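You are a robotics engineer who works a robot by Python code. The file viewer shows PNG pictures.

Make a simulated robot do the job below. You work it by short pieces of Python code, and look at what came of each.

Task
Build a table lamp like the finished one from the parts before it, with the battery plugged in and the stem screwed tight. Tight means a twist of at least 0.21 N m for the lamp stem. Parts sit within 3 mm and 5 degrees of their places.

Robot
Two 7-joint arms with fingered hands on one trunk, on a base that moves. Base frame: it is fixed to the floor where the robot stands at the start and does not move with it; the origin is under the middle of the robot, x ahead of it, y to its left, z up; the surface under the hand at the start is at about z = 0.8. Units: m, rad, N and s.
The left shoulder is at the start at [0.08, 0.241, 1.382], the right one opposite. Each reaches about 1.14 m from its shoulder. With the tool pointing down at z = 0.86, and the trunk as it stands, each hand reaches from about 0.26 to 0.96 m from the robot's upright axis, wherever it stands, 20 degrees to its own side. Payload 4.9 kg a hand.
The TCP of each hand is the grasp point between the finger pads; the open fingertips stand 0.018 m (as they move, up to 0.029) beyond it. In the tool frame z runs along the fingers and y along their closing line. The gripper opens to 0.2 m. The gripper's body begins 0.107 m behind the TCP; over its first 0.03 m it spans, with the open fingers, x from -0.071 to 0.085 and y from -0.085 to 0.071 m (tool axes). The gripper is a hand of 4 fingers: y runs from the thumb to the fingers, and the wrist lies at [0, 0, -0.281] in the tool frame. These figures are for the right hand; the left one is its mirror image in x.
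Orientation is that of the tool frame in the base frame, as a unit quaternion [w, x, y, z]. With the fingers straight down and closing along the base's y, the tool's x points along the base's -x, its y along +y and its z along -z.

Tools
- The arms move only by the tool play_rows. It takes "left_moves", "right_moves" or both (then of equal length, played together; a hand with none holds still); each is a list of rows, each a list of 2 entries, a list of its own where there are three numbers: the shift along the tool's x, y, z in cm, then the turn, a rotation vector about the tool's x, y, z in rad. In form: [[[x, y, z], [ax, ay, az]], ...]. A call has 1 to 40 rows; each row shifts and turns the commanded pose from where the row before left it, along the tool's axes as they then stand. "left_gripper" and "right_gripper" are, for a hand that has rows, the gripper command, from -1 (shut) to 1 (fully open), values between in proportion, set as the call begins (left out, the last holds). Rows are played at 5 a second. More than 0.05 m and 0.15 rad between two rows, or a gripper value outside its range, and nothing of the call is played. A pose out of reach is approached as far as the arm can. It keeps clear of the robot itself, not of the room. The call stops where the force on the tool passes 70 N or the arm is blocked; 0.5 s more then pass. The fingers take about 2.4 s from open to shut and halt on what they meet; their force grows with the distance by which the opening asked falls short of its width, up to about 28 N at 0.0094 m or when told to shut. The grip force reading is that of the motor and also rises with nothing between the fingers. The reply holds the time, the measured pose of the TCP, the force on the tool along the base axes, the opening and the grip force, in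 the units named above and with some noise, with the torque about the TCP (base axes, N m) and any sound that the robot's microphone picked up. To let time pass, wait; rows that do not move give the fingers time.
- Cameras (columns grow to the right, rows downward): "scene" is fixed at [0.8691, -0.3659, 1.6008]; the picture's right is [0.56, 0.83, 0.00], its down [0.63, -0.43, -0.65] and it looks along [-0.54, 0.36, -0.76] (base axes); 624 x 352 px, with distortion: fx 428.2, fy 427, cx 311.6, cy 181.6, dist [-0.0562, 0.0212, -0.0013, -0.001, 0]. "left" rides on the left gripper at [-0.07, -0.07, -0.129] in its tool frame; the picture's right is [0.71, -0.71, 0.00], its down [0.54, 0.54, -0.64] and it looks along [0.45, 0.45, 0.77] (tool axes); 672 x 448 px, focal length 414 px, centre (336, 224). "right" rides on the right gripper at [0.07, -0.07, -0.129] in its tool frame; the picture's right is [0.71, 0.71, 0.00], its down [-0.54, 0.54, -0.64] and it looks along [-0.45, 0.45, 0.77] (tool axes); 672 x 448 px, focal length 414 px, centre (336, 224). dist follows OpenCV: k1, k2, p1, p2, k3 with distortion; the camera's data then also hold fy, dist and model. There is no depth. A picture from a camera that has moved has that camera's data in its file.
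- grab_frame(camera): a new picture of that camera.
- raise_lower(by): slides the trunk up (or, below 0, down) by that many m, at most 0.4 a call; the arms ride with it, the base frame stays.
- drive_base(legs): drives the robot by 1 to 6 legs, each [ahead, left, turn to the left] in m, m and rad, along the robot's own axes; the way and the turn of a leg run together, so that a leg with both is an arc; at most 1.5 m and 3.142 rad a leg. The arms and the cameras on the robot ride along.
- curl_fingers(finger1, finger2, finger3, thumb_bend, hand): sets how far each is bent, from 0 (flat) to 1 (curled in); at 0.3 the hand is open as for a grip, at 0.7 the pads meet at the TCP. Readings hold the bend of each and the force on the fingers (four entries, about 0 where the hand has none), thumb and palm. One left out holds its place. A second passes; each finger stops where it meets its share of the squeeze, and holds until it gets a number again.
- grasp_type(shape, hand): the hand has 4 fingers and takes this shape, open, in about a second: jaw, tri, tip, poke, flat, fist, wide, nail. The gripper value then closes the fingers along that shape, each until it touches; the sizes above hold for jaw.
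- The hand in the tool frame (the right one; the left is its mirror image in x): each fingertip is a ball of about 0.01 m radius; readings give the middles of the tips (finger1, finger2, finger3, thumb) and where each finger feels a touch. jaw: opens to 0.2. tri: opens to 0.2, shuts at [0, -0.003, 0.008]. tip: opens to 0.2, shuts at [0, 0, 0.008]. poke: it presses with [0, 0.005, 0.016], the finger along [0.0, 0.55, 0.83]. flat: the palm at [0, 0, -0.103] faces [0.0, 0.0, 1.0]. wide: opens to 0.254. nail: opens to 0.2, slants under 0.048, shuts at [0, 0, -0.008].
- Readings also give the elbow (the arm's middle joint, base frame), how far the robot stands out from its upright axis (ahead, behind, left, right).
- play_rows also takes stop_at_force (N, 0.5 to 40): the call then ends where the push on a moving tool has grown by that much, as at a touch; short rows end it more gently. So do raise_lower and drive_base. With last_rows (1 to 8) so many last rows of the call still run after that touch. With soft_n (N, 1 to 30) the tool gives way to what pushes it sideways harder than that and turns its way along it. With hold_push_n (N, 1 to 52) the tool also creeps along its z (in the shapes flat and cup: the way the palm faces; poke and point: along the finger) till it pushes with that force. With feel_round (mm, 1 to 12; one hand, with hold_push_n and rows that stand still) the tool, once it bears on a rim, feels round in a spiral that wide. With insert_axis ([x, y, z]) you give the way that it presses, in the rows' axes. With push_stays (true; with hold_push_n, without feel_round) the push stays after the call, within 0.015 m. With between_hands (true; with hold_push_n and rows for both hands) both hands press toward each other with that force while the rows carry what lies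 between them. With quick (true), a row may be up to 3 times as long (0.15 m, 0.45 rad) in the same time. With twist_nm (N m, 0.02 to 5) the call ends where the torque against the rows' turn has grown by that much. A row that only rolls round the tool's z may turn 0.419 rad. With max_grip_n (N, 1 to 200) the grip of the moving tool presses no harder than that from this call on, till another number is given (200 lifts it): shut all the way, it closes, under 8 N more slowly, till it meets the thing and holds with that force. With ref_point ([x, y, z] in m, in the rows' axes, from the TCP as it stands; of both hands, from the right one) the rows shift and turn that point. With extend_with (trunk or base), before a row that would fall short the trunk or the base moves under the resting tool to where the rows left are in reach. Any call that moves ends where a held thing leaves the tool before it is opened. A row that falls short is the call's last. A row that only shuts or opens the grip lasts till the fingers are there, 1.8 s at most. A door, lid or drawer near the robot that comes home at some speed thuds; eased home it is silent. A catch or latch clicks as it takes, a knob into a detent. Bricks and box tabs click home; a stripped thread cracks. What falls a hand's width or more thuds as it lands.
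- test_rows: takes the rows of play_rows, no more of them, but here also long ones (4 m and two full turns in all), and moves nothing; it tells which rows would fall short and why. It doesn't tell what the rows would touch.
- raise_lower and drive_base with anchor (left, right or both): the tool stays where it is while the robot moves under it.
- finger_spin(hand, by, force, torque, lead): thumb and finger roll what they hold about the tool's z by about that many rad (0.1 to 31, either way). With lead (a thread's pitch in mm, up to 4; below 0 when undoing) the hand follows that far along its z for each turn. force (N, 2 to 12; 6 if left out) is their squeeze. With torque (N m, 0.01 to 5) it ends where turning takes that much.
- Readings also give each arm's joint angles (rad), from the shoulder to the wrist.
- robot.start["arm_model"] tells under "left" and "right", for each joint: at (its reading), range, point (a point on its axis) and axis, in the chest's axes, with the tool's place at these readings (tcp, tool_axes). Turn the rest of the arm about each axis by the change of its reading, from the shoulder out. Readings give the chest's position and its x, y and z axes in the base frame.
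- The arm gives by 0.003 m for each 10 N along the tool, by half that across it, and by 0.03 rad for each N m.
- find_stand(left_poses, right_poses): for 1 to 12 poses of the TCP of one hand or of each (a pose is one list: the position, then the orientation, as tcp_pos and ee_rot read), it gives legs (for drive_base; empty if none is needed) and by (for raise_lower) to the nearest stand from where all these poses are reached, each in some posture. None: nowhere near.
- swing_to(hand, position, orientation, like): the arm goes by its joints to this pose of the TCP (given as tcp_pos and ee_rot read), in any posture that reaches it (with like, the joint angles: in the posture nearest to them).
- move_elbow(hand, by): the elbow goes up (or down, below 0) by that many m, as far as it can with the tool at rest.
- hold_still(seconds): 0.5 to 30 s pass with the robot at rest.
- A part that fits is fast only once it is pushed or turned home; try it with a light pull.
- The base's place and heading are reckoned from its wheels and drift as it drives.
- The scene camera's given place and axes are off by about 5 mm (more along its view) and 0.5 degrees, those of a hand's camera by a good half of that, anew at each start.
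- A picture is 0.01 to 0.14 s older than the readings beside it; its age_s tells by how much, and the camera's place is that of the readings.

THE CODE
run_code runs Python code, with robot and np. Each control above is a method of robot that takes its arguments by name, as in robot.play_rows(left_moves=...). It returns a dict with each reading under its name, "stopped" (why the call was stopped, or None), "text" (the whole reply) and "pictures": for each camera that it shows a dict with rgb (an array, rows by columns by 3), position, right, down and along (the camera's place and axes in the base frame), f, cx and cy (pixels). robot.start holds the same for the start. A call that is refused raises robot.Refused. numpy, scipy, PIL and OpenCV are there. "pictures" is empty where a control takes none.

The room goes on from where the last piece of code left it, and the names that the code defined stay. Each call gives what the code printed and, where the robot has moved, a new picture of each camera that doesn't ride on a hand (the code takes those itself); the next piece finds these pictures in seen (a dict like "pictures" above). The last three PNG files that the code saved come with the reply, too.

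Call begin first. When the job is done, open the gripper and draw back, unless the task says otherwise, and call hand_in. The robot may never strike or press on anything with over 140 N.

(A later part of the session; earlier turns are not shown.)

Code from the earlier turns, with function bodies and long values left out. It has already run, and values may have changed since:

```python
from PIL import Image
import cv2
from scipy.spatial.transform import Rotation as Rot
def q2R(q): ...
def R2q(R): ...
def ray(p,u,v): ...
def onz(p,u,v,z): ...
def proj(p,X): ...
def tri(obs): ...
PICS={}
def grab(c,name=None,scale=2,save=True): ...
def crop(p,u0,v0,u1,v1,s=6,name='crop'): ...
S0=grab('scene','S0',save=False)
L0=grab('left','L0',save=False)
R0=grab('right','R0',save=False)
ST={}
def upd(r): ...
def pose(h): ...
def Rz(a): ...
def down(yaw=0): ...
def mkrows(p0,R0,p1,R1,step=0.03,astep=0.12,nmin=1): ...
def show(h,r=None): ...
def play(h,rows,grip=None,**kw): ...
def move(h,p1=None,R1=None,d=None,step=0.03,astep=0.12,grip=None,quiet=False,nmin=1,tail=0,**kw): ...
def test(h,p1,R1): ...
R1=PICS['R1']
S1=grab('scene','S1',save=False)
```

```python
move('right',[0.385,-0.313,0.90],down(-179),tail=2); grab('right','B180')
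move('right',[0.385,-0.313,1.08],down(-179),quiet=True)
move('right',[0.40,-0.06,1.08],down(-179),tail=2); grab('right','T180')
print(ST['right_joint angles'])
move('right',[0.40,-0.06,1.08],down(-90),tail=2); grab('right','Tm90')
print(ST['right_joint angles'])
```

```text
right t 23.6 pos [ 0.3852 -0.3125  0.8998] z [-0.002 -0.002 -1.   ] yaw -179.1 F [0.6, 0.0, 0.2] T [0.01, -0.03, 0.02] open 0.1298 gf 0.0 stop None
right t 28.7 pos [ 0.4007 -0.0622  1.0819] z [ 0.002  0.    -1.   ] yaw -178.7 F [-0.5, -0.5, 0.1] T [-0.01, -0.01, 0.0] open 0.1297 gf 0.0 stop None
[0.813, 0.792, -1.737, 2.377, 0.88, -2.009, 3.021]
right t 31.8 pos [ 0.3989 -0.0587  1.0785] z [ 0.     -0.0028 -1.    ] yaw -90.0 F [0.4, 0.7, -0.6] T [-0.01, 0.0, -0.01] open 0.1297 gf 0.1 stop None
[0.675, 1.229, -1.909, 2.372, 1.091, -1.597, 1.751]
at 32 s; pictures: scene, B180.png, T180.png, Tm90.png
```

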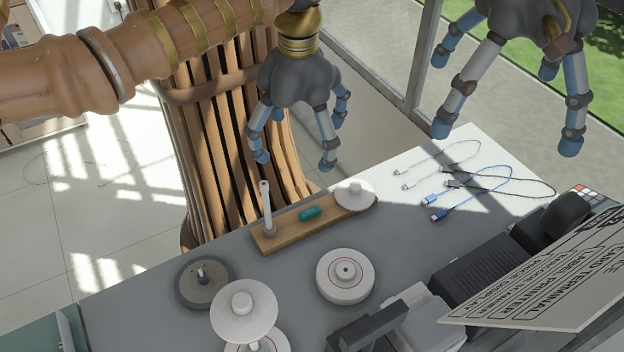

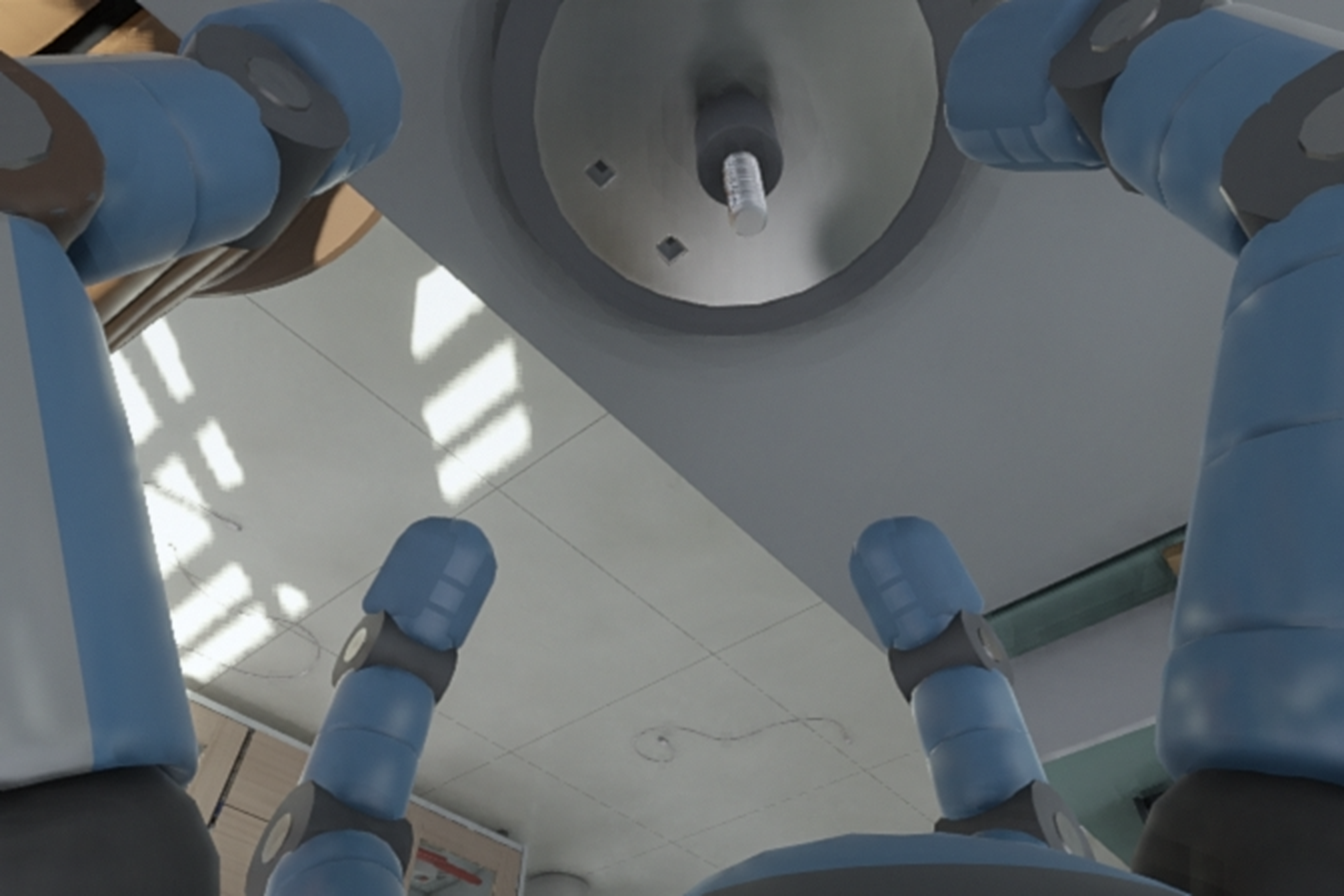

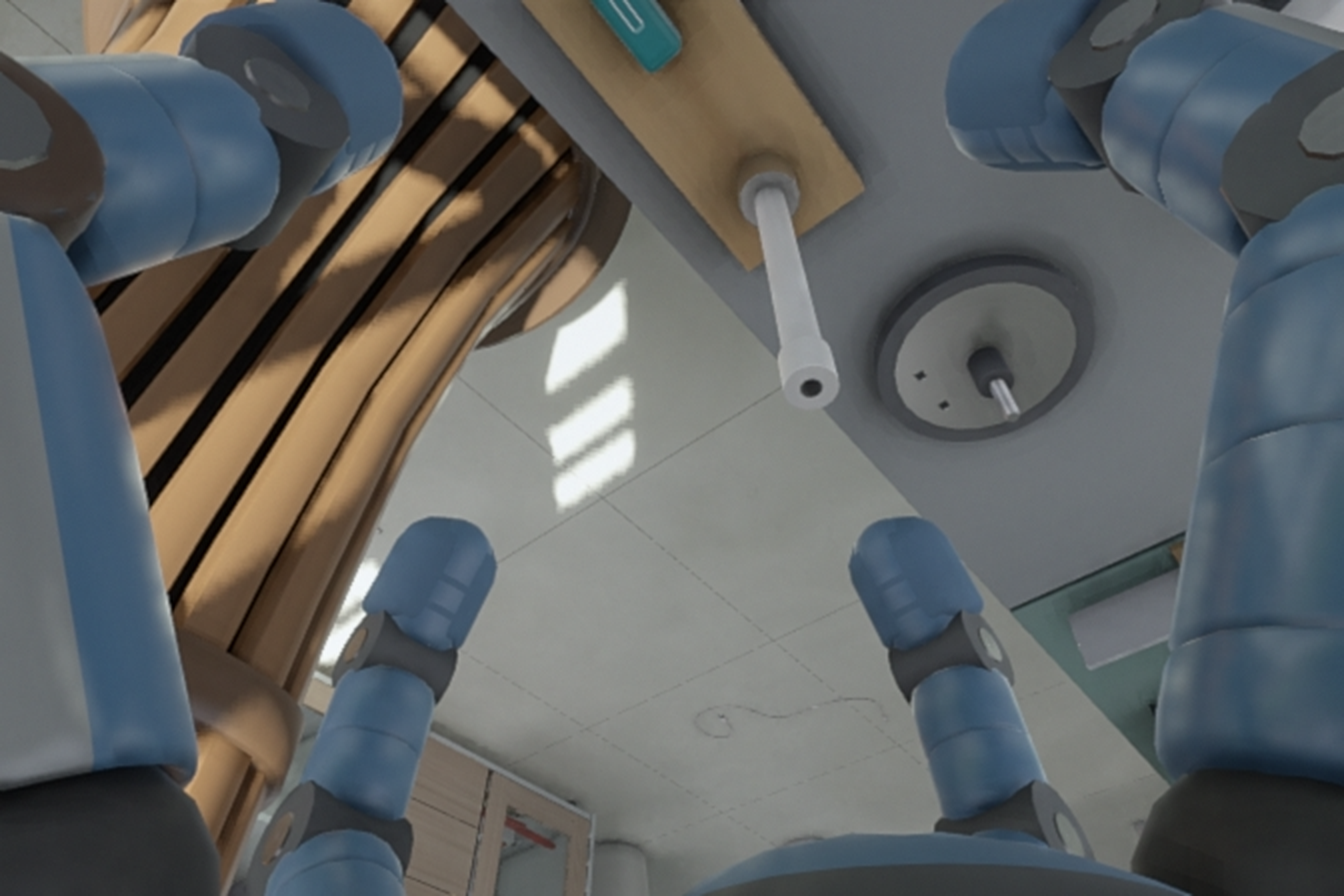

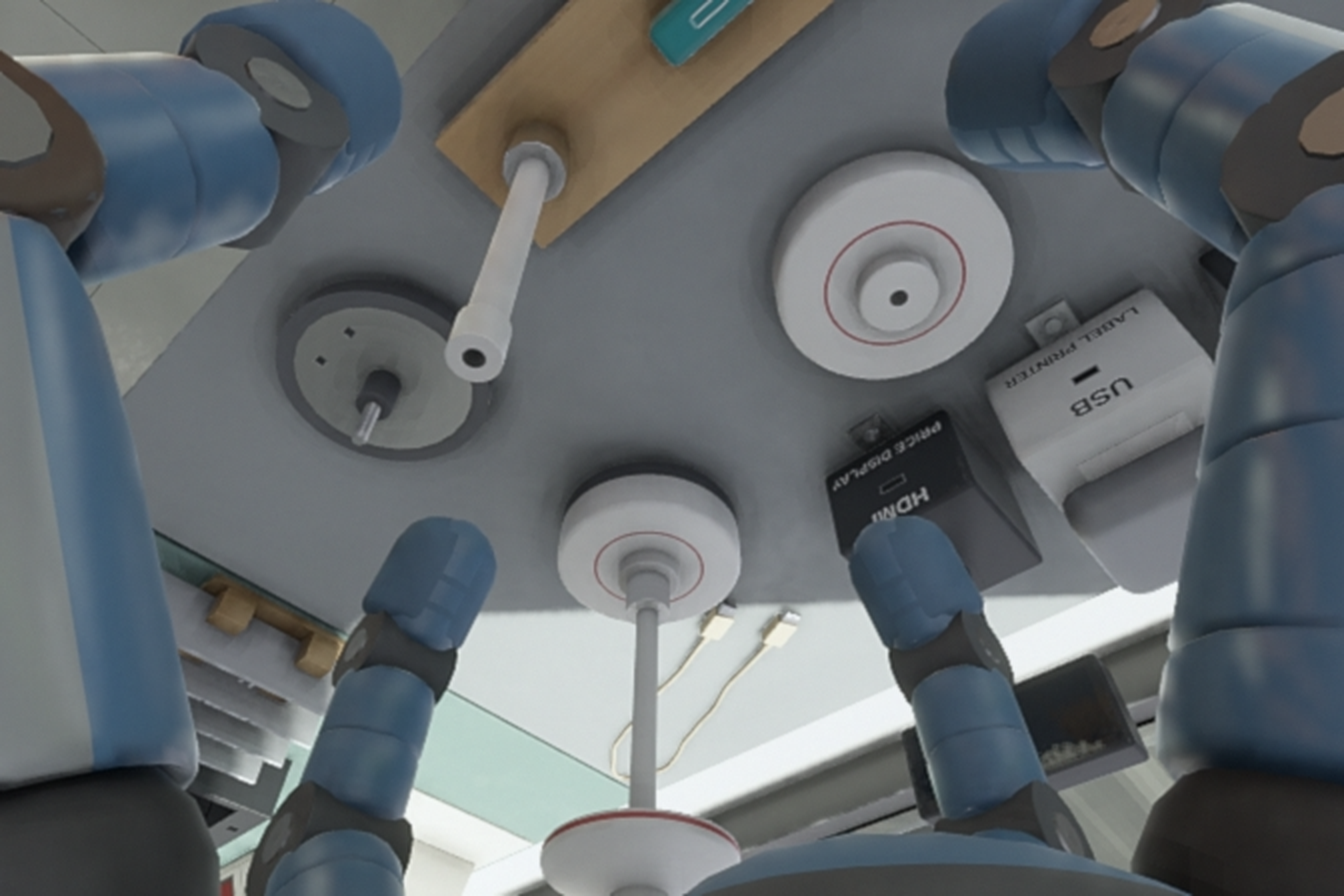

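```python
from scipy.optimize import least_squares
def blob(p,u,v,r=6,dark=True):
    g=p['rgb'].astype(float).mean(2)
    for it in range(2):
        i0,j0=int(round(v-r-.5)),int(round(u-r-.5))
        w=g[i0:i0+2*r+1,j0:j0+2*r+1]
        yy,xx=np.mgrid[i0:i0+2*r+1,j0:j0+2*r+1]+.5
        rr=np.hypot(xx-u,yy-v)
        bg=np.median(w[(rr>r-1.2)&(rr<r+.5)])
        d=(bg-w) if dark else (w-bg)
        d=np.where(rr<=r,d,0); m=d.max()
        ww=np.clip((d-0.2*m)/(0.3*m),0,1)
        u,v=(ww*xx).sum()/ww.sum(),(ww*yy).sum()/ww.sum()
    return u,v
O2={ # coordinates in 2x pictures
 'h1':dict(R1=(772,184),R2=(738,186),B0=(680,171),B90=(703,212),Bm90=(643,205),B180=(671,248),T180=(943,404),Tm90=(320,360)),
 'h2':dict(R1=(803,221),R2=(776,230),B0=(747,245),B90=(627,274),Bm90=(724,135),B180=(600,172),T180=(920,375),Tm90=(349,331)),
 'cov':dict(R0=(1089,390),R1=(812.5,593.5),R2=(795,650),B0=(785,821),Tm90=(899,297)),
 'stem':dict(R1=(1032,602),R2=(1053,699),T180=(811,387),Tm90=(474,357)),
 'stud':dict(B0=(617,391),B90=(558,251),Bm90=(778,362),B180=(749,220)),
 'tc1':dict(R1=(868,388),R2=(856,420),B90=(289,432),T180=(864,189),Tm90=(544,248)),
 'tc2':dict(R1=(967,325),R2=(973,352),B0=(1057,440),T180=(749,270),Tm90=(436,146)),
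}
OBS=[]
for k,d in O2.items():
    for n,(u,v) in d.items():
        u,v=u/2,v/2
        if k in('h1','h2','cov','stem'):
            u1,v1=blob(PICS[n],u,v,r=9 if (n[0]=='B' and k[0]=='h') or k=='stem' and n[0]=='T' else 6)
            print(k,n,round(u1-u,1),round(v1-v,1),end=' | ')
            if not(n[0]=='B' and k[0]=='h'): u,v=u1,v1
        OBS.append((k,n,u,v))
def corr(p,x):
    C=np.stack([p['right'],p['down'],p['along']],1)
    C2=C@Rot.from_rotvec(x[3:6]).as_matrix()
    q=dict(p);q['position']=np.array(p['position'])+C@x[:3];q['right'],q['down'],q['along']=C2.T
    return q
def bundle(OBS,x0=None):
    keys=sorted({o[0] for o in OBS}); names=sorted({o[1] for o in OBS})
    X0=np.concatenate([tri([(PICS[n],u,v) for k,n,u,v in OBS if k==kk])[0] for kk in keys])
    nk=len(X0)
    def res(z,full=False):
        x=z[:6];X=z[6:6+nk].reshape(-1,3);E=z[6+nk:].reshape(-1,6)
        cams={n:corr(PICS[n],x+E[i]) for i,n in enumerate(names)}
        r=np.concatenate([(proj(cams[n],X[keys.index(k)])[0]-[u,v])/(1.0 if k[:2]=='tc' else 0.4) for k,n,u,v in OBS])
        if full: return r
        return np.concatenate([r,x[:3]/0.003,x[3:]/0.006,(E[:,:3]/0.0004).ravel(),(E[:,3:]/0.0012).ravel()])
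    s=least_squares(res,np.concatenate([np.zeros(6),X0,np.zeros(6*len(names))]),x_scale=1e-3,loss='soft_l1')
    sd=np.sqrt(np.diag(np.linalg.inv(s.jac.T@s.jac)))
    print('\nmount',s.x[:6],'sd',sd[:6],'rms',np.sqrt((res(s.x,True)**2).mean()))
    P={k:s.x[6+3*i:9+3*i] for i,k in enumerate(keys)}
    for i,k in enumerate(keys): print(k,P[k],sd[6+3*i:9+3*i])
    print(s.x[6+nk:].reshape(-1,6))
    return s.x[:6],P
XR,P=bundle(OBS)
```

```text
h1 R1 0.4 0.3 | h1 R2 0.5 0.3 | h1 B0 0.2 1.1 | h1 B90 -0.2 0.4 | h1 Bm90 0.6 0.6 | h1 B180 -0.2 0.1 | h1 T180 0.5 0.6 | h1 Tm90 0.4 0.2 | h2 R1 0.1 0.1 | h2 R2 0.4 0.1 | h2 B0 -0.1 1.0 | h2 B90 0.1 0.5 | h2 Bm90 0.4 0.6 | h2 B180 -0.2 0.3 | h2 T180 0.2 0.3 | h2 Tm90 0.3 0.6 | cov R0 0.4 0.2 | cov R1 0.2 0.3 | cov R2 0.5 0.1 | cov B0 0.1 0.5 | cov Tm90 0.0 0.6 | stem R1 -0.7 1.3 | stem R2 0.3 0.9 | stem T180 0.2 0.6 | stem Tm90 0.0 0.6 | 
mount [-0.0012  0.0039  0.0021 -0.0007  0.0022 -0.0015] sd [0.0005 0.0031 0.0036 0.0022 0.002  0.0021] rms 0.6365448838554275
cov [ 0.5609 -0.0604  0.8406] [0.001  0.0008 0.0049]
h1 [ 0.3781 -0.3185  0.8184] [0.0003 0.0003 0.0049]
h2 [ 0.3798 -0.2904  0.8184] [0.0003 0.0003 0.0049]
stem [ 0.3902 -0.1375  0.9932] [0.0004 0.0006 0.0048]
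stud [ 0.4118 -0.3063  0.8708] [0.0003 0.0003 0.0048]
tc1 [ 0.4209 -0.1747  0.8218] [0.0008 0.0009 0.005 ]
tc2 [ 0.3526 -0.1692  0.8221] [0.0007 0.0009 0.005 ]
[[-0.0007 -0.0002  0.0005  0.0007 -0.0014 -0.0001]
 [-0.0001  0.0003  0.0001 -0.0002 -0.      0.0001]
 [-0.0005  0.0002 -0.0001 -0.0004 -0.0004  0.0003]
 [ 0.0001  0.0001 -0.0001 -0.0001  0.0002 -0.    ]
 [ 0.0002 -0.0001 -0.0001  0.0004  0.0013 -0.0001]
 [-0.      0.0001  0.0001 -0.0009 -0.0005 -0.0003]
 [ 0.     -0.0003 -0.0006  0.0005  0.0003 -0.0005]
 [ 0.0001  0.0003  0.0001 -0.0019 -0.0007  0.0001]
 [ 0.0005 -0.0003 -0.      0.0019  0.0024  0.0006]]
at 32 s; pictures: none, as the robot has not moved
```

```python
def C(n): return corr(PICS[n],XR)
move('right',[0.41,0.0,1.05],down(-90),grip=0.0,quiet=True)
move('right',[0.40,-0.01,0.92],down(-90),tail=2); grab('right','A90')
grab('left','L1')
move('right',[0.40,-0.01,0.92],down(-160),tail=2); grab('right','A160')
print(ST['right_joint angles'])
```

```text
right t 34.6 pos [ 0.3988 -0.0082  0.9206] z [-0.0028  0.0085 -1.    ] yaw -90.2 F [-0.4, -1.3, 0.4] T [0.03, -0.01, -0.01] open 0.0996 gf 0.0 stop None
right t 37.5 pos [ 0.4009 -0.0094  0.9199] z [-0.0039 -0.0007 -1.    ] yaw -159.7 F [-0.3, 0.7, 0.3] T [0.0, -0.02, -0.05] open 0.0996 gf 0.1 stop None
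[0.768, 0.752, -1.998, 2.063, 0.674, -1.667, 2.655]
at 38 s; pictures: scene, A90.png, L1.png, A160.png
```

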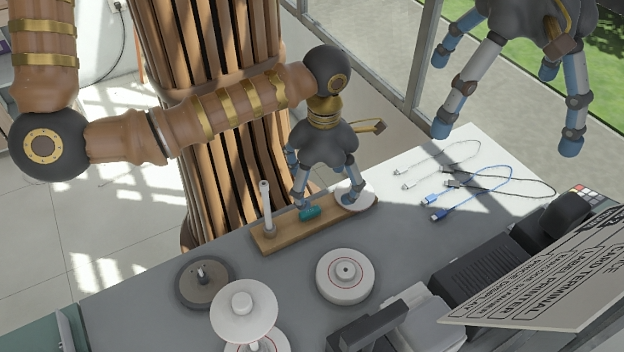

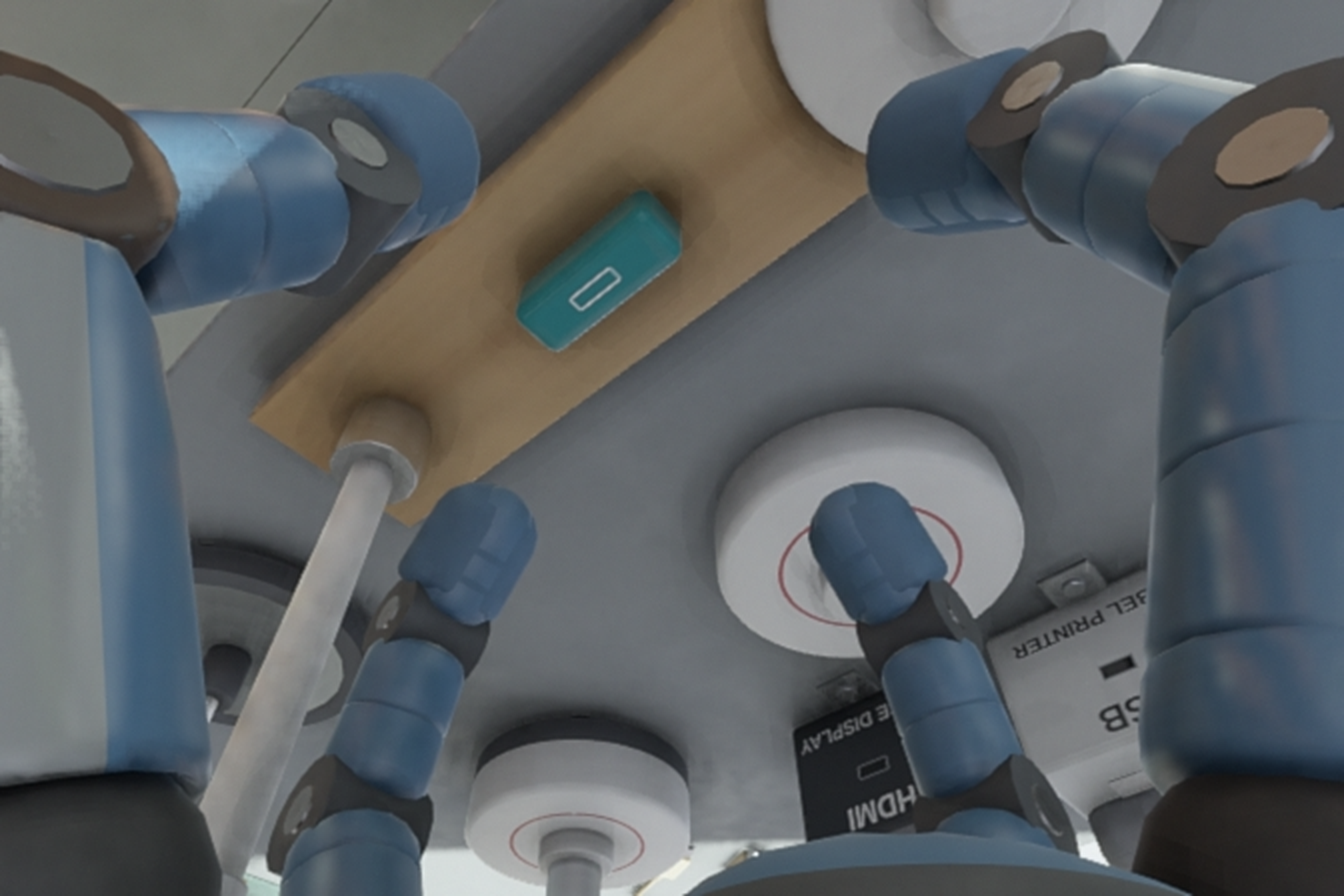

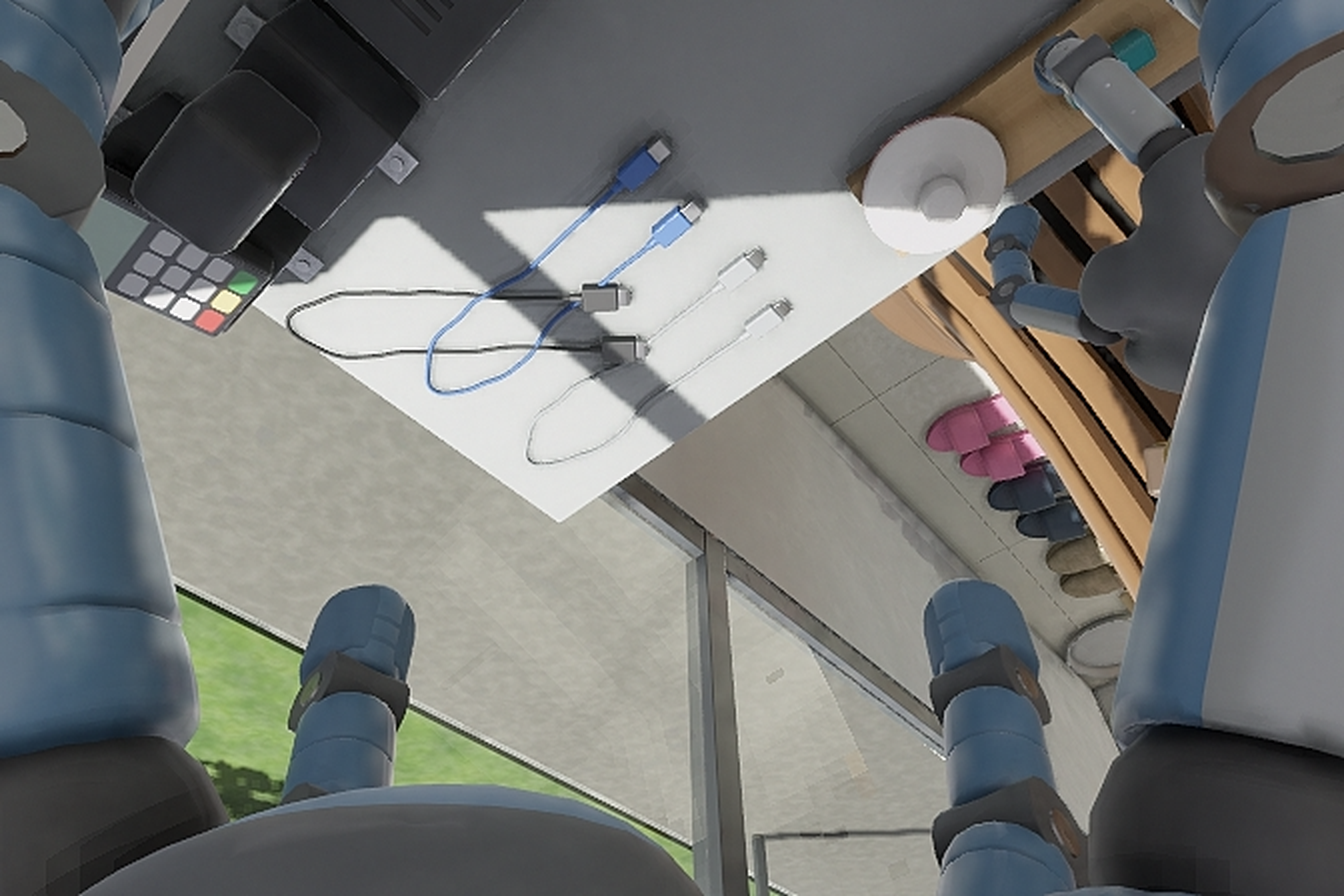

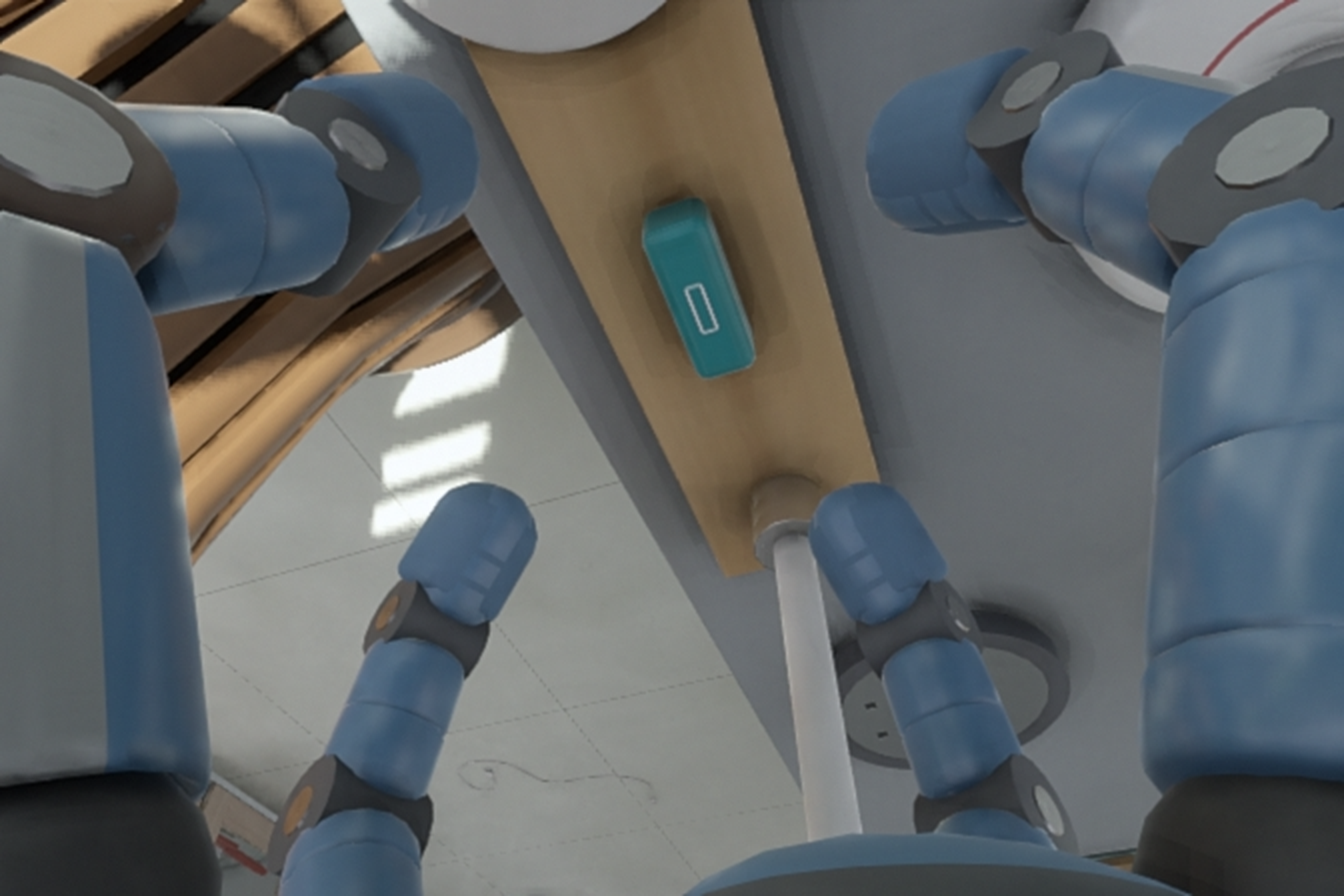

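```python
crop(PICS['A90'],240,80,360,200,8,'c1'); crop(PICS['A160'],290,85,410,205,8,'c2'); crop(PICS['B0'],270,60,400,210,7,'c3')
for n,o in dict(ctr=[('A90',595.5,289),('A160',701.5,308),('R2',1033,549),('R1',1021,498),('B0',1131,708)]).items():
    print(n,tri([(C(a),u/2,v/2) for a,u,v in o]))
```

```text
ctr (array([ 0.3977, -0.0379,  0.8415]), [array([-0.6, -2.2]), array([1. , 1.5]), array([ 1.1, -0.5]), array([-0.3,  1.5]), array([-1.9, -1.3])])
at 38 s; pictures: c1.png, c2.png, c3.png
```

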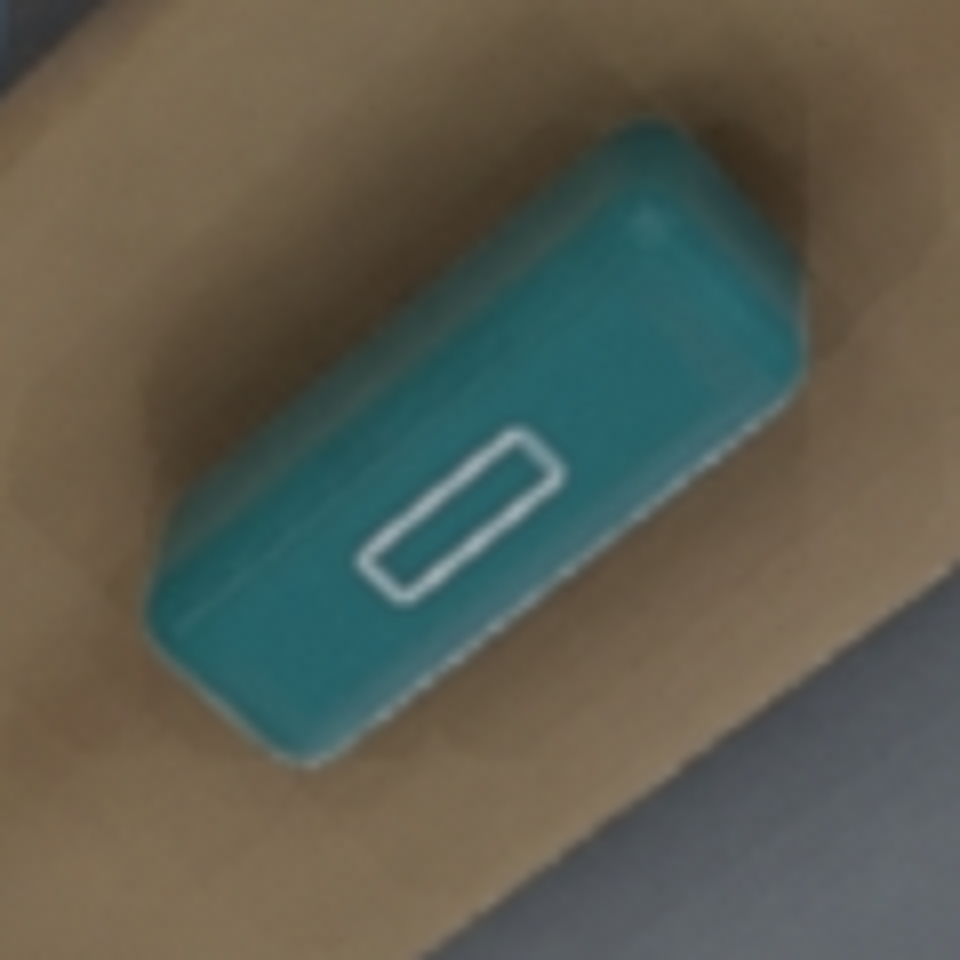

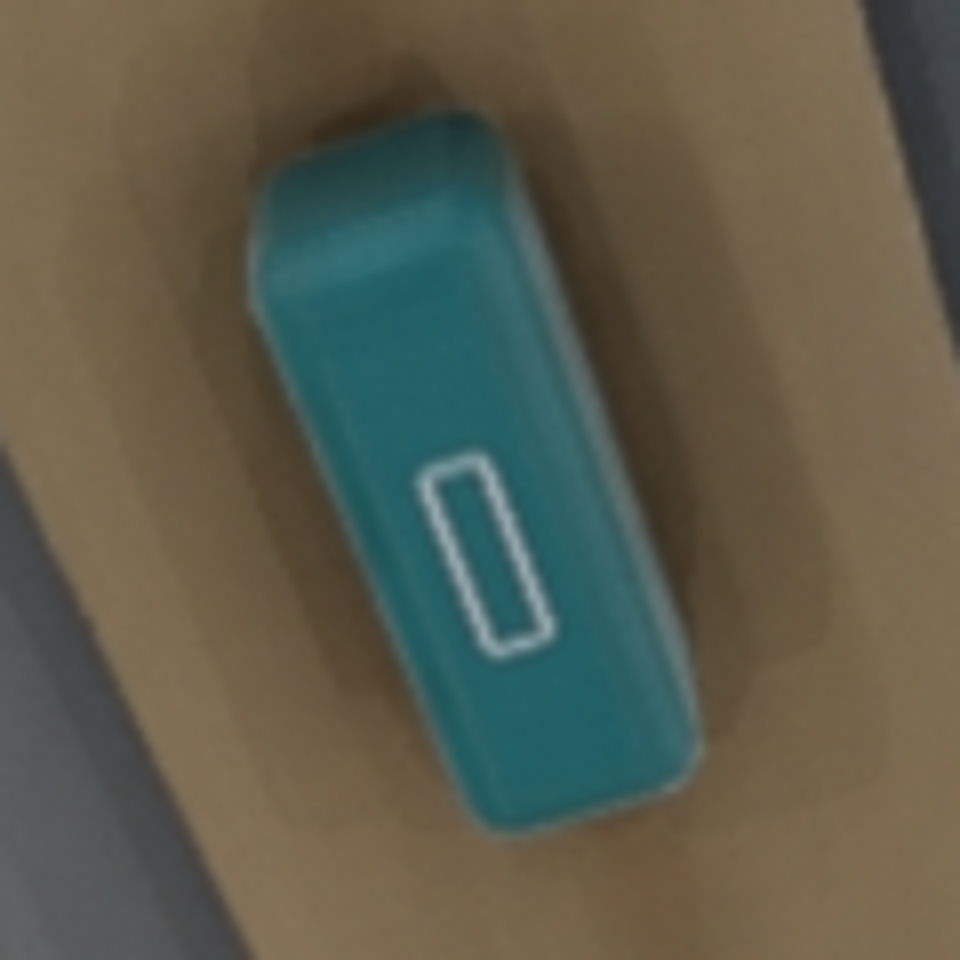

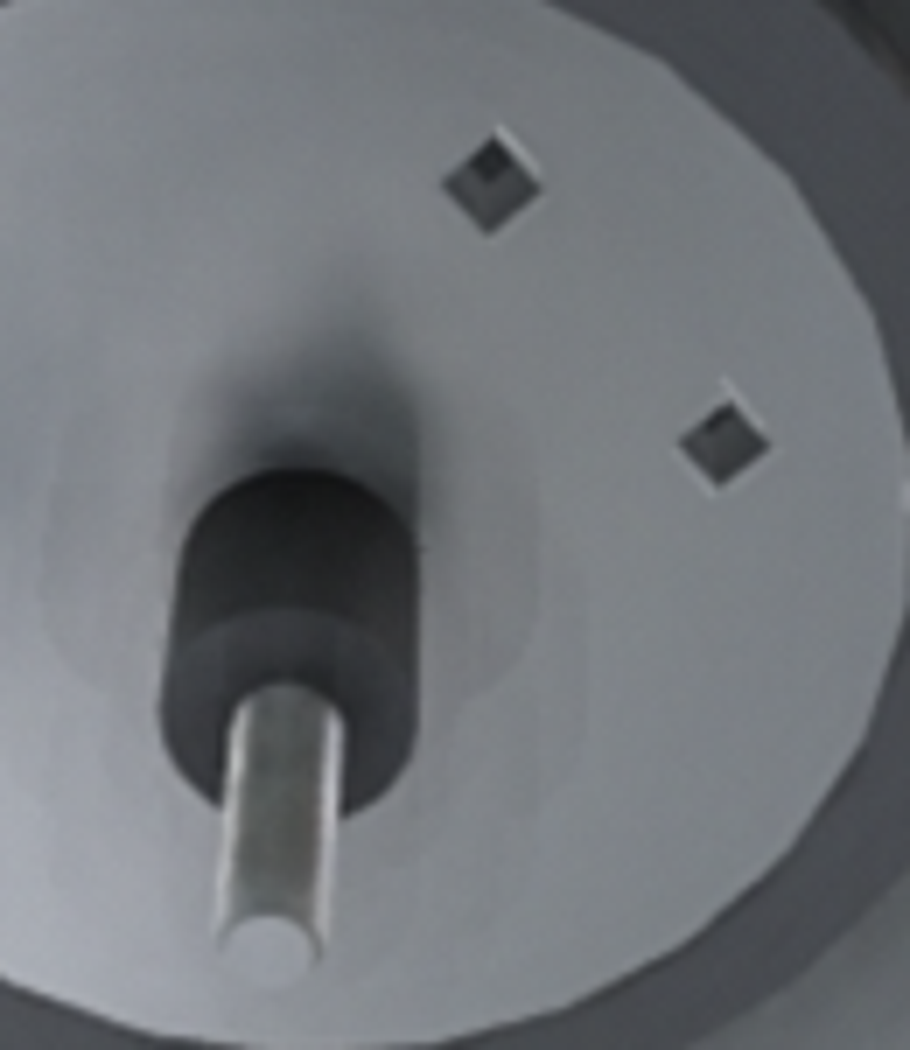

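```python
for i in range(5):
    r=robot.grab_frame(camera='right');p=r['pictures']['right']
    print(p['position'],p['along'],p['right'],p['age_s'],r.get('right_tcp_pos'),r.get('right_ee_rot'),r.get('time_s'), blob(p,441,367.5,5))
PICS['A160b']=p
print(PICS['A160']['position'],PICS['A160']['along'],blob(PICS['A160'],441,367.5,5))
a=[(360,562),(518,428),(566,473),(404,603)];b=[(492,657),(420,475),(480,451),(553,636)]
pts=[]
for (u,v),(u2,v2) in zip(a,b):
    X,e=tri([(C('A90'),240+u/8,80+v/8),(C('A160'),290+u2/8,85+v2/8)]);print(X,e);pts.append(X)
for n,o,cs in [('A90',(240,80),a+[(140,622),(305,780),(815,375),(645,215)]),('A160',(290,85),b+[(490,845),(712,778),(245,290),(470,200)])]:
    print(n);print(np.array([onz(C(n),o[0]+u/8,o[1]+v/8,0.838) for u,v in cs]))
```

```text
[0.444  0.0808 1.0476] [-0.271  -0.5835 -0.7655] [ 0.9088 -0.4172 -0.0038] 0.032 None None None (np.float64(441.2811955890888), np.float64(367.33323660282457))
[0.444  0.0808 1.0476] [-0.271  -0.5835 -0.7655] [ 0.9088 -0.4172 -0.0038] 0.032 None None None (np.float64(441.2720759101472), np.float64(367.32397366382656))
[0.444  0.0808 1.0476] [-0.271  -0.5835 -0.7655] [ 0.9088 -0.4172 -0.0038] 0.032 None None None (np.float64(441.29610443431415), np.float64(367.34293410692084))
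[0.444  0.0808 1.0476] [-0.271  -0.5835 -0.7655] [ 0.9088 -0.4172 -0.0038] 0.032 None None None (np.float64(441.26562499999994), np.float64(367.328125))
[0.444  0.0808 1.0476] [-0.271  -0.5835 -0.7655] [ 0.9088 -0.4172 -0.0038] 0.032 None None None (np.float64(441.2911676646707), np.float64(367.3368263473054))
[0.444  0.0808 1.0476] [-0.271  -0.5835 -0.7655] (np.float64(441.2834704562453), np.float64(367.32759910246824))
[ 0.3952 -0.0444  0.8441] [array([ 0.7, -1.2]), array([0.7, 1.2])]
[ 0.3963 -0.0291  0.8434] [array([ 0.8, -1.4]), array([0.8, 1.3])]
[ 0.4009 -0.0291  0.8436] [array([ 0.9, -1.5]), array([0.9, 1.4])]
[ 0.3997 -0.045   0.8435] [array([ 0.7, -1.3]), array([0.7, 1.2])]
A90
[[ 0.3973 -0.0483  0.838 ]
 [ 0.3982 -0.0323  0.838 ]
 [ 0.403  -0.0325  0.838 ]
 [ 0.4018 -0.0486  0.838 ]
 [ 0.389  -0.0635  0.838 ]
 [ 0.4065 -0.0656  0.838 ]
 [ 0.4102 -0.0147  0.838 ]
 [ 0.3937 -0.0145  0.838 ]]
A160
[[ 0.3938 -0.0471  0.838 ]
 [ 0.3951 -0.031   0.838 ]
 [ 0.3997 -0.031   0.838 ]
 [ 0.3986 -0.0473  0.838 ]
 [ 0.3869 -0.0628  0.838 ]
 [ 0.4048 -0.064   0.838 ]
 [ 0.3899 -0.0129  0.838 ]
 [ 0.4066 -0.0133  0.838 ]]
at 38 s; pictures: none, as the robot has not moved
```

```python
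for i in range(6):
    r0=upd(robot.hold_still(seconds=0.5))
    r=robot.grab_frame(camera='right');p=r['pictures']['right']
    print(p['position'],p['along'],p['right'],p['age_s'],r0.get('right_tcp_pos'),r0.get('right_ee_rot'),np.round(blob(p,441,367.5,5),2),r0['right_contact_force'],r0['right_ft_torque'])
PICS['A160b']=p
```

```text
[0.4436 0.0809 1.0477] [-0.2702 -0.5836 -0.7658] [ 0.9092 -0.4163 -0.0036] 0.043 [0.4007, -0.0092, 0.92] [0.0, 0.984, 0.176, -0.002] [441.18 367.32] [0.2, -1.0, -0.5] [0.0, 0.02, 0.02]
[0.4436 0.0809 1.0477] [-0.2701 -0.5836 -0.7658] [ 0.9092 -0.4163 -0.0035] 0.022 [0.4007, -0.0092, 0.92] [0.0, 0.984, 0.176, -0.002] [441.04 367.31] [-0.1, 1.1, 0.5] [-0.02, 0.02, -0.03]
[0.4436 0.0809 1.0477] [-0.2701 -0.5836 -0.7657] [ 0.9092 -0.4163 -0.0035] 0.033 [0.4007, -0.0092, 0.92] [0.0, 0.984, 0.176, -0.002] [441.06 367.33] [-1.0, 0.3, -0.8] [0.02, -0.02, 0.01]
[0.4436 0.0809 1.0477] [-0.2701 -0.5836 -0.7658] [ 0.9092 -0.4163 -0.0036] 0.044 [0.4007, -0.0092, 0.92] [0.0, 0.984, 0.176, -0.002] [441.06 367.33] [0.5, -0.2, -1.2] [-0.01, -0.01, 0.02]
[0.4436 0.0809 1.0477] [-0.2701 -0.5836 -0.7658] [ 0.9092 -0.4163 -0.0036] 0.022 [0.4007, -0.0092, 0.92] [0.0, 0.984, 0.176, -0.002] [441.04 367.31] [-1.0, -0.8, -0.4] [0.03, 0.0, -0.01]
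[0.4436 0.0809 1.0477] [-0.2701 -0.5836 -0.7658] [ 0.9092 -0.4163 -0.0035] 0.034 [0.4007, -0.0092, 0.92] [0.0, 0.984, 0.176, -0.002] [441.05 367.32] [-0.6, 0.0, -0.4] [0.04, -0.02, 0.03]
at 41 s; pictures: scene
```

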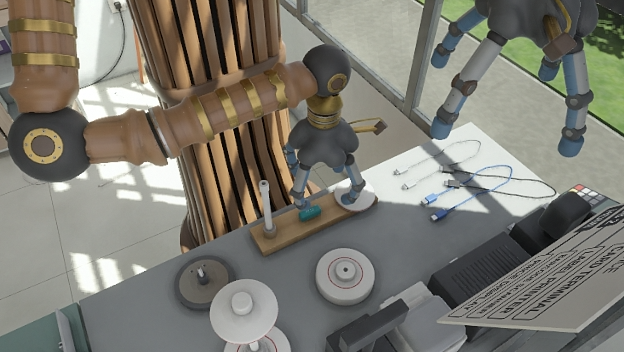

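```python
def toolcam(h='right'):
    s=1 if h=='right' else -1
    p=PICS['A160b']; pos=np.array([0.4007,-0.0092,0.92]);R=q2R([0.0,0.984,0.176,-0.002])
    return dict(position=R.T@(p['position']-pos),right=R.T@p['right'],down=R.T@p['down'],along=R.T@p['along'],f=p['f'],cx=p['cx'],cy=p['cy'])
TC0=toolcam();print(TC0)
TC=corr(TC0,XR)
def onplane(p,u,v,n,d0=0):
    o,d=ray(p,u,v);n=np.array(n,float);return o+d*(d0-o@n)/(d@n)
for u,v in [(480,530),(438,630),(365,800)]:
    print(onplane(TC,u/2,v/2,[0,1,0]))
for u,v in [(866,530),(912,630),(978,800)]:
    print(onplane(TC,u/2,v/2,[1,0,0]))
print(proj(TC,[[0.06,0,0.008],[0,0.06,0.008],[-0.06,0,0.008],[0,-0.06,0.008]])*2)
print(proj(TC0,[[0.06,0,0.008],[0,0.06,0.008],[-0.06,0,0.008],[0,-0.06,0.008]])*2)
def onaxis(p,u,v,xy):
    o,d=ray(p,u,v);t=((np.array(xy)-o[:2])@d[:2])/(d[:2]@d[:2]);return o+t*d
print('post top',onaxis(C('B0'),270+290/7,60+718/7,P['stud'][:2]))
def circ(c,r,n=72):
    a=np.linspace(0,2*np.pi,n+1);return np.stack([c[0]+r*np.cos(a),c[1]+r*np.sin(a),np.full_like(a,c[2])],1)
def overlay(p,curves,name,s=3,box=None,pts=()):
    rgb=p['rgb'];box=box or (0,0,rgb.shape[1],rgb.shape[0])
    im=np.array(Image.fromarray(rgb).crop(box).resize(((box[2]-box[0])*s,(box[3]-box[1])*s),Image.BICUBIC))
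    for c in curves:
        uv=(proj(p,c)-box[:2])*s-.5
        cv2.polylines(im,[np.round(uv*16).astype(np.int32)],False,(255,255,0),1,cv2.LINE_AA,4)
    for X in pts:
        uv=(proj(p,X)[0]-box[:2])*s
        cv2.drawMarker(im,(int(uv[0]),int(uv[1])),(255,0,0),cv2.MARKER_CROSS,9,1)
    Image.fromarray(im).save(name+'.png')
sx,sy=P['stud'][:2]
overlay(C('B0'),[circ([sx,sy,.8184],.05),circ([sx,sy,.815],.06),circ([sx,sy,.8184],.01),circ([sx,sy,.843],.01),circ([sx,sy,.871],.004)],'c1',4,(190,10,440,240))
cx_,cy_=P['cov'][:2];tx,ty=P['stem'][:2]
overlay(C('Tm90'),[circ([cx_,cy_,.8406],.018),circ([cx_,cy_,.83],.06),circ([cx_,cy_,.803],.06),circ([cx_,cy_,.83],.035),circ([tx,ty,.993],.009),circ([tx,ty,.822],.015),circ([tx,ty,.845],.015)],'c2',4,(200,40,530,220))
```

```text
{'position': array([ 0.071 , -0.0697, -0.1279]), 'right': array([0.7085, 0.7057, 0.0002]), 'down': array([-0.5413,  0.5437, -0.6414]), 'along': array([-0.4526,  0.4543,  0.7673]), 'f': 414.3, 'cx': 336.0, 'cy': 224.0}
[-0.0632  0.      0.0081]
[-0.071   0.     -0.0167]
[-0.0823  0.     -0.0506]
[0.     0.0661 0.0104]
[ 0.      0.076  -0.0136]
[ 0.      0.0842 -0.0497]
[[925.3562 166.1561]
 [852.3032 524.412 ]
 [488.3528 523.3481]
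 [418.507  163.9221]]
[[915.7699 193.2832]
 [847.1341 540.352 ]
 [487.1508 539.7702]
 [416.7468 192.2252]]
post top [ 0.4111 -0.3054  0.8419]
at 41 s; pictures: c1.png, c2.png
```

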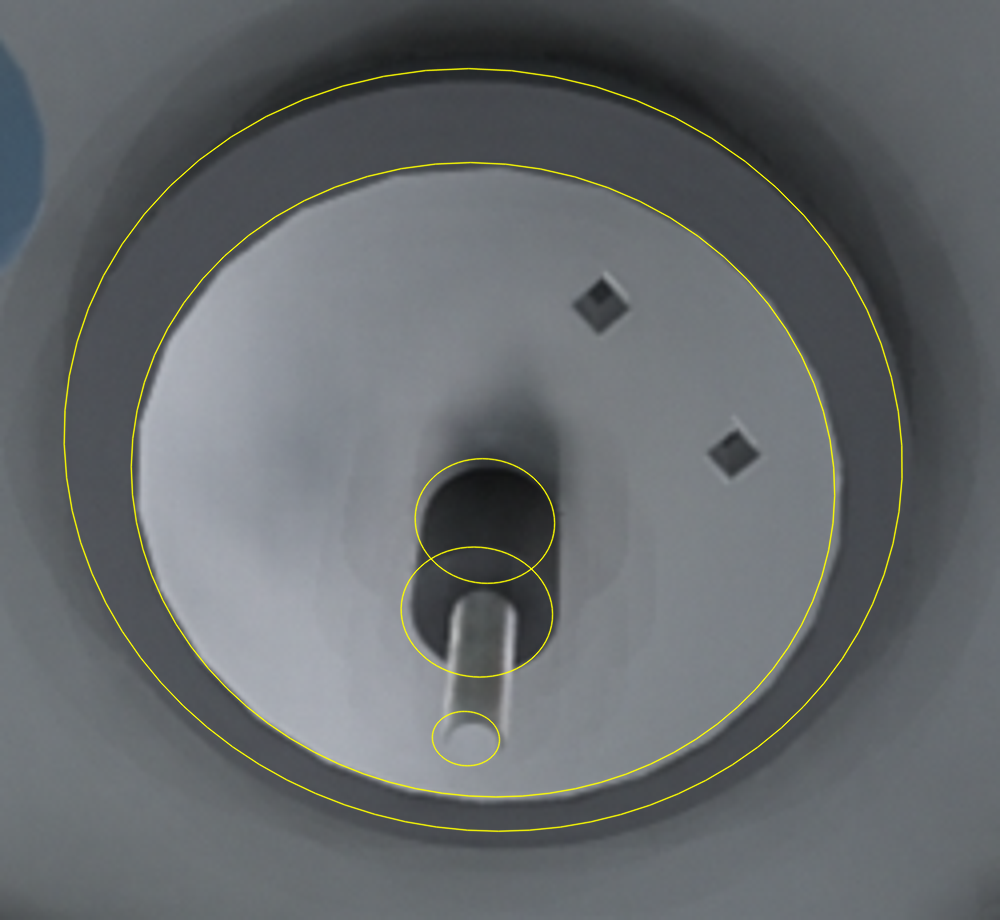

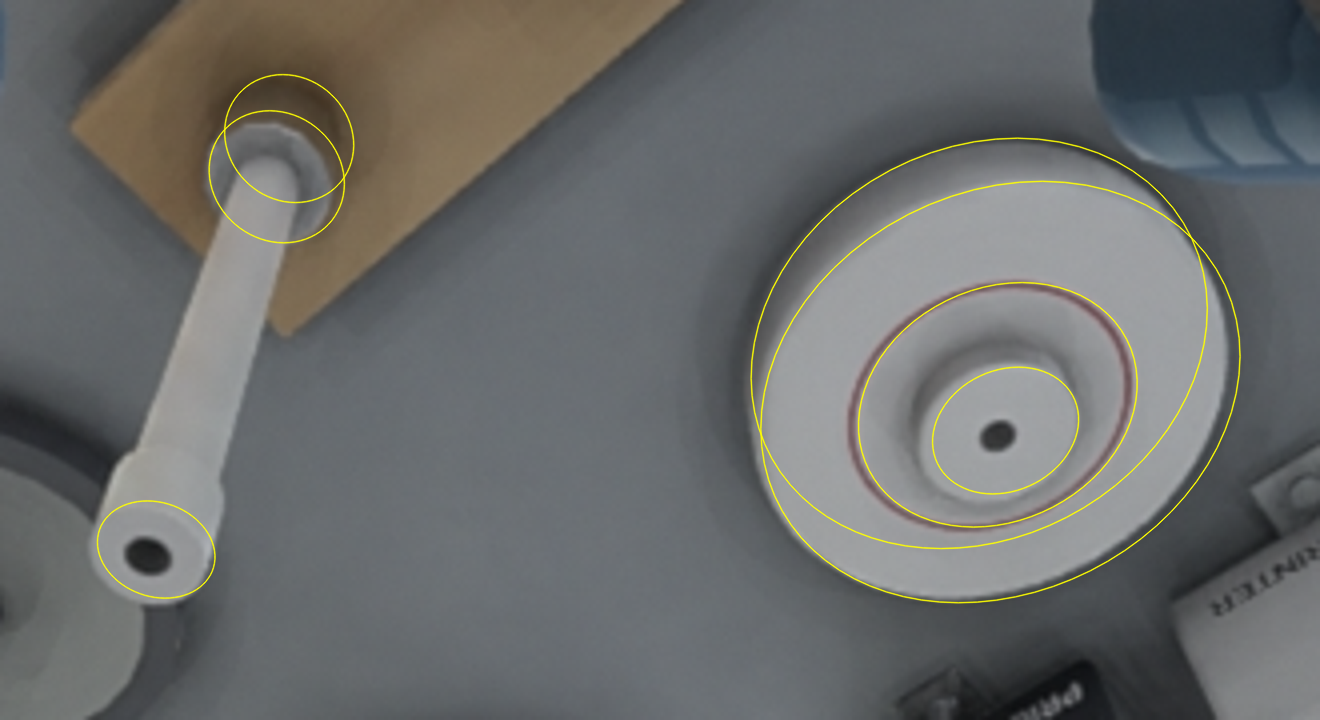

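```python
move('right',[0.40,-0.01,1.06],down(-160),quiet=True)
move('right',[0.42,-0.02,1.06],down(-3.7),astep=0.14)
r=upd(robot.grasp_type(shape='tip',hand='right'))
def g4(w): return float(np.clip(w/0.1-1,-1,1))
Z=[[0,0,0],[0,0,0]]
r=play('right',[Z]*8,g4(0.064)); show('right'); print(ST['right_fingertips'],ST['right_bend'],ST['right_joint angles'])
grab('right','tip'); grab('left','L2'); p=grab('scene','S2',save=False); crop(p,200,0,440,250,4,'c1')
```

```text
right t 46.5 pos [ 0.421  -0.0212  1.0625] z [-0.0001 -0.004  -1.    ] yaw -3.8 F [-0.1, -0.3, -0.2] T [-0.01, 0.02, 0.01] open 0.0997 gf 0.0 stop None
right t 51.3 pos [ 0.4211 -0.0212  1.0625] z [-0.0001 -0.004  -1.    ] yaw -4.1 F [-0.5, -0.4, -0.5] T [-0.02, 0.0, 0.01] open 0.0652 gf 0.0 stop None
[[0.1454, -0.0006, -0.0135], [-0.0004, 0.0424, 0.0082], [-0.1461, 0.0004, -0.0147], [0.0002, -0.0423, 0.0089]] [0.0, 0.57, 0.0, 0.57] [0.49, 1.428, -1.991, 2.262, 1.182, -1.353, 0.347]
at 51 s; pictures: scene, tip.png, L2.png, c1.png
```

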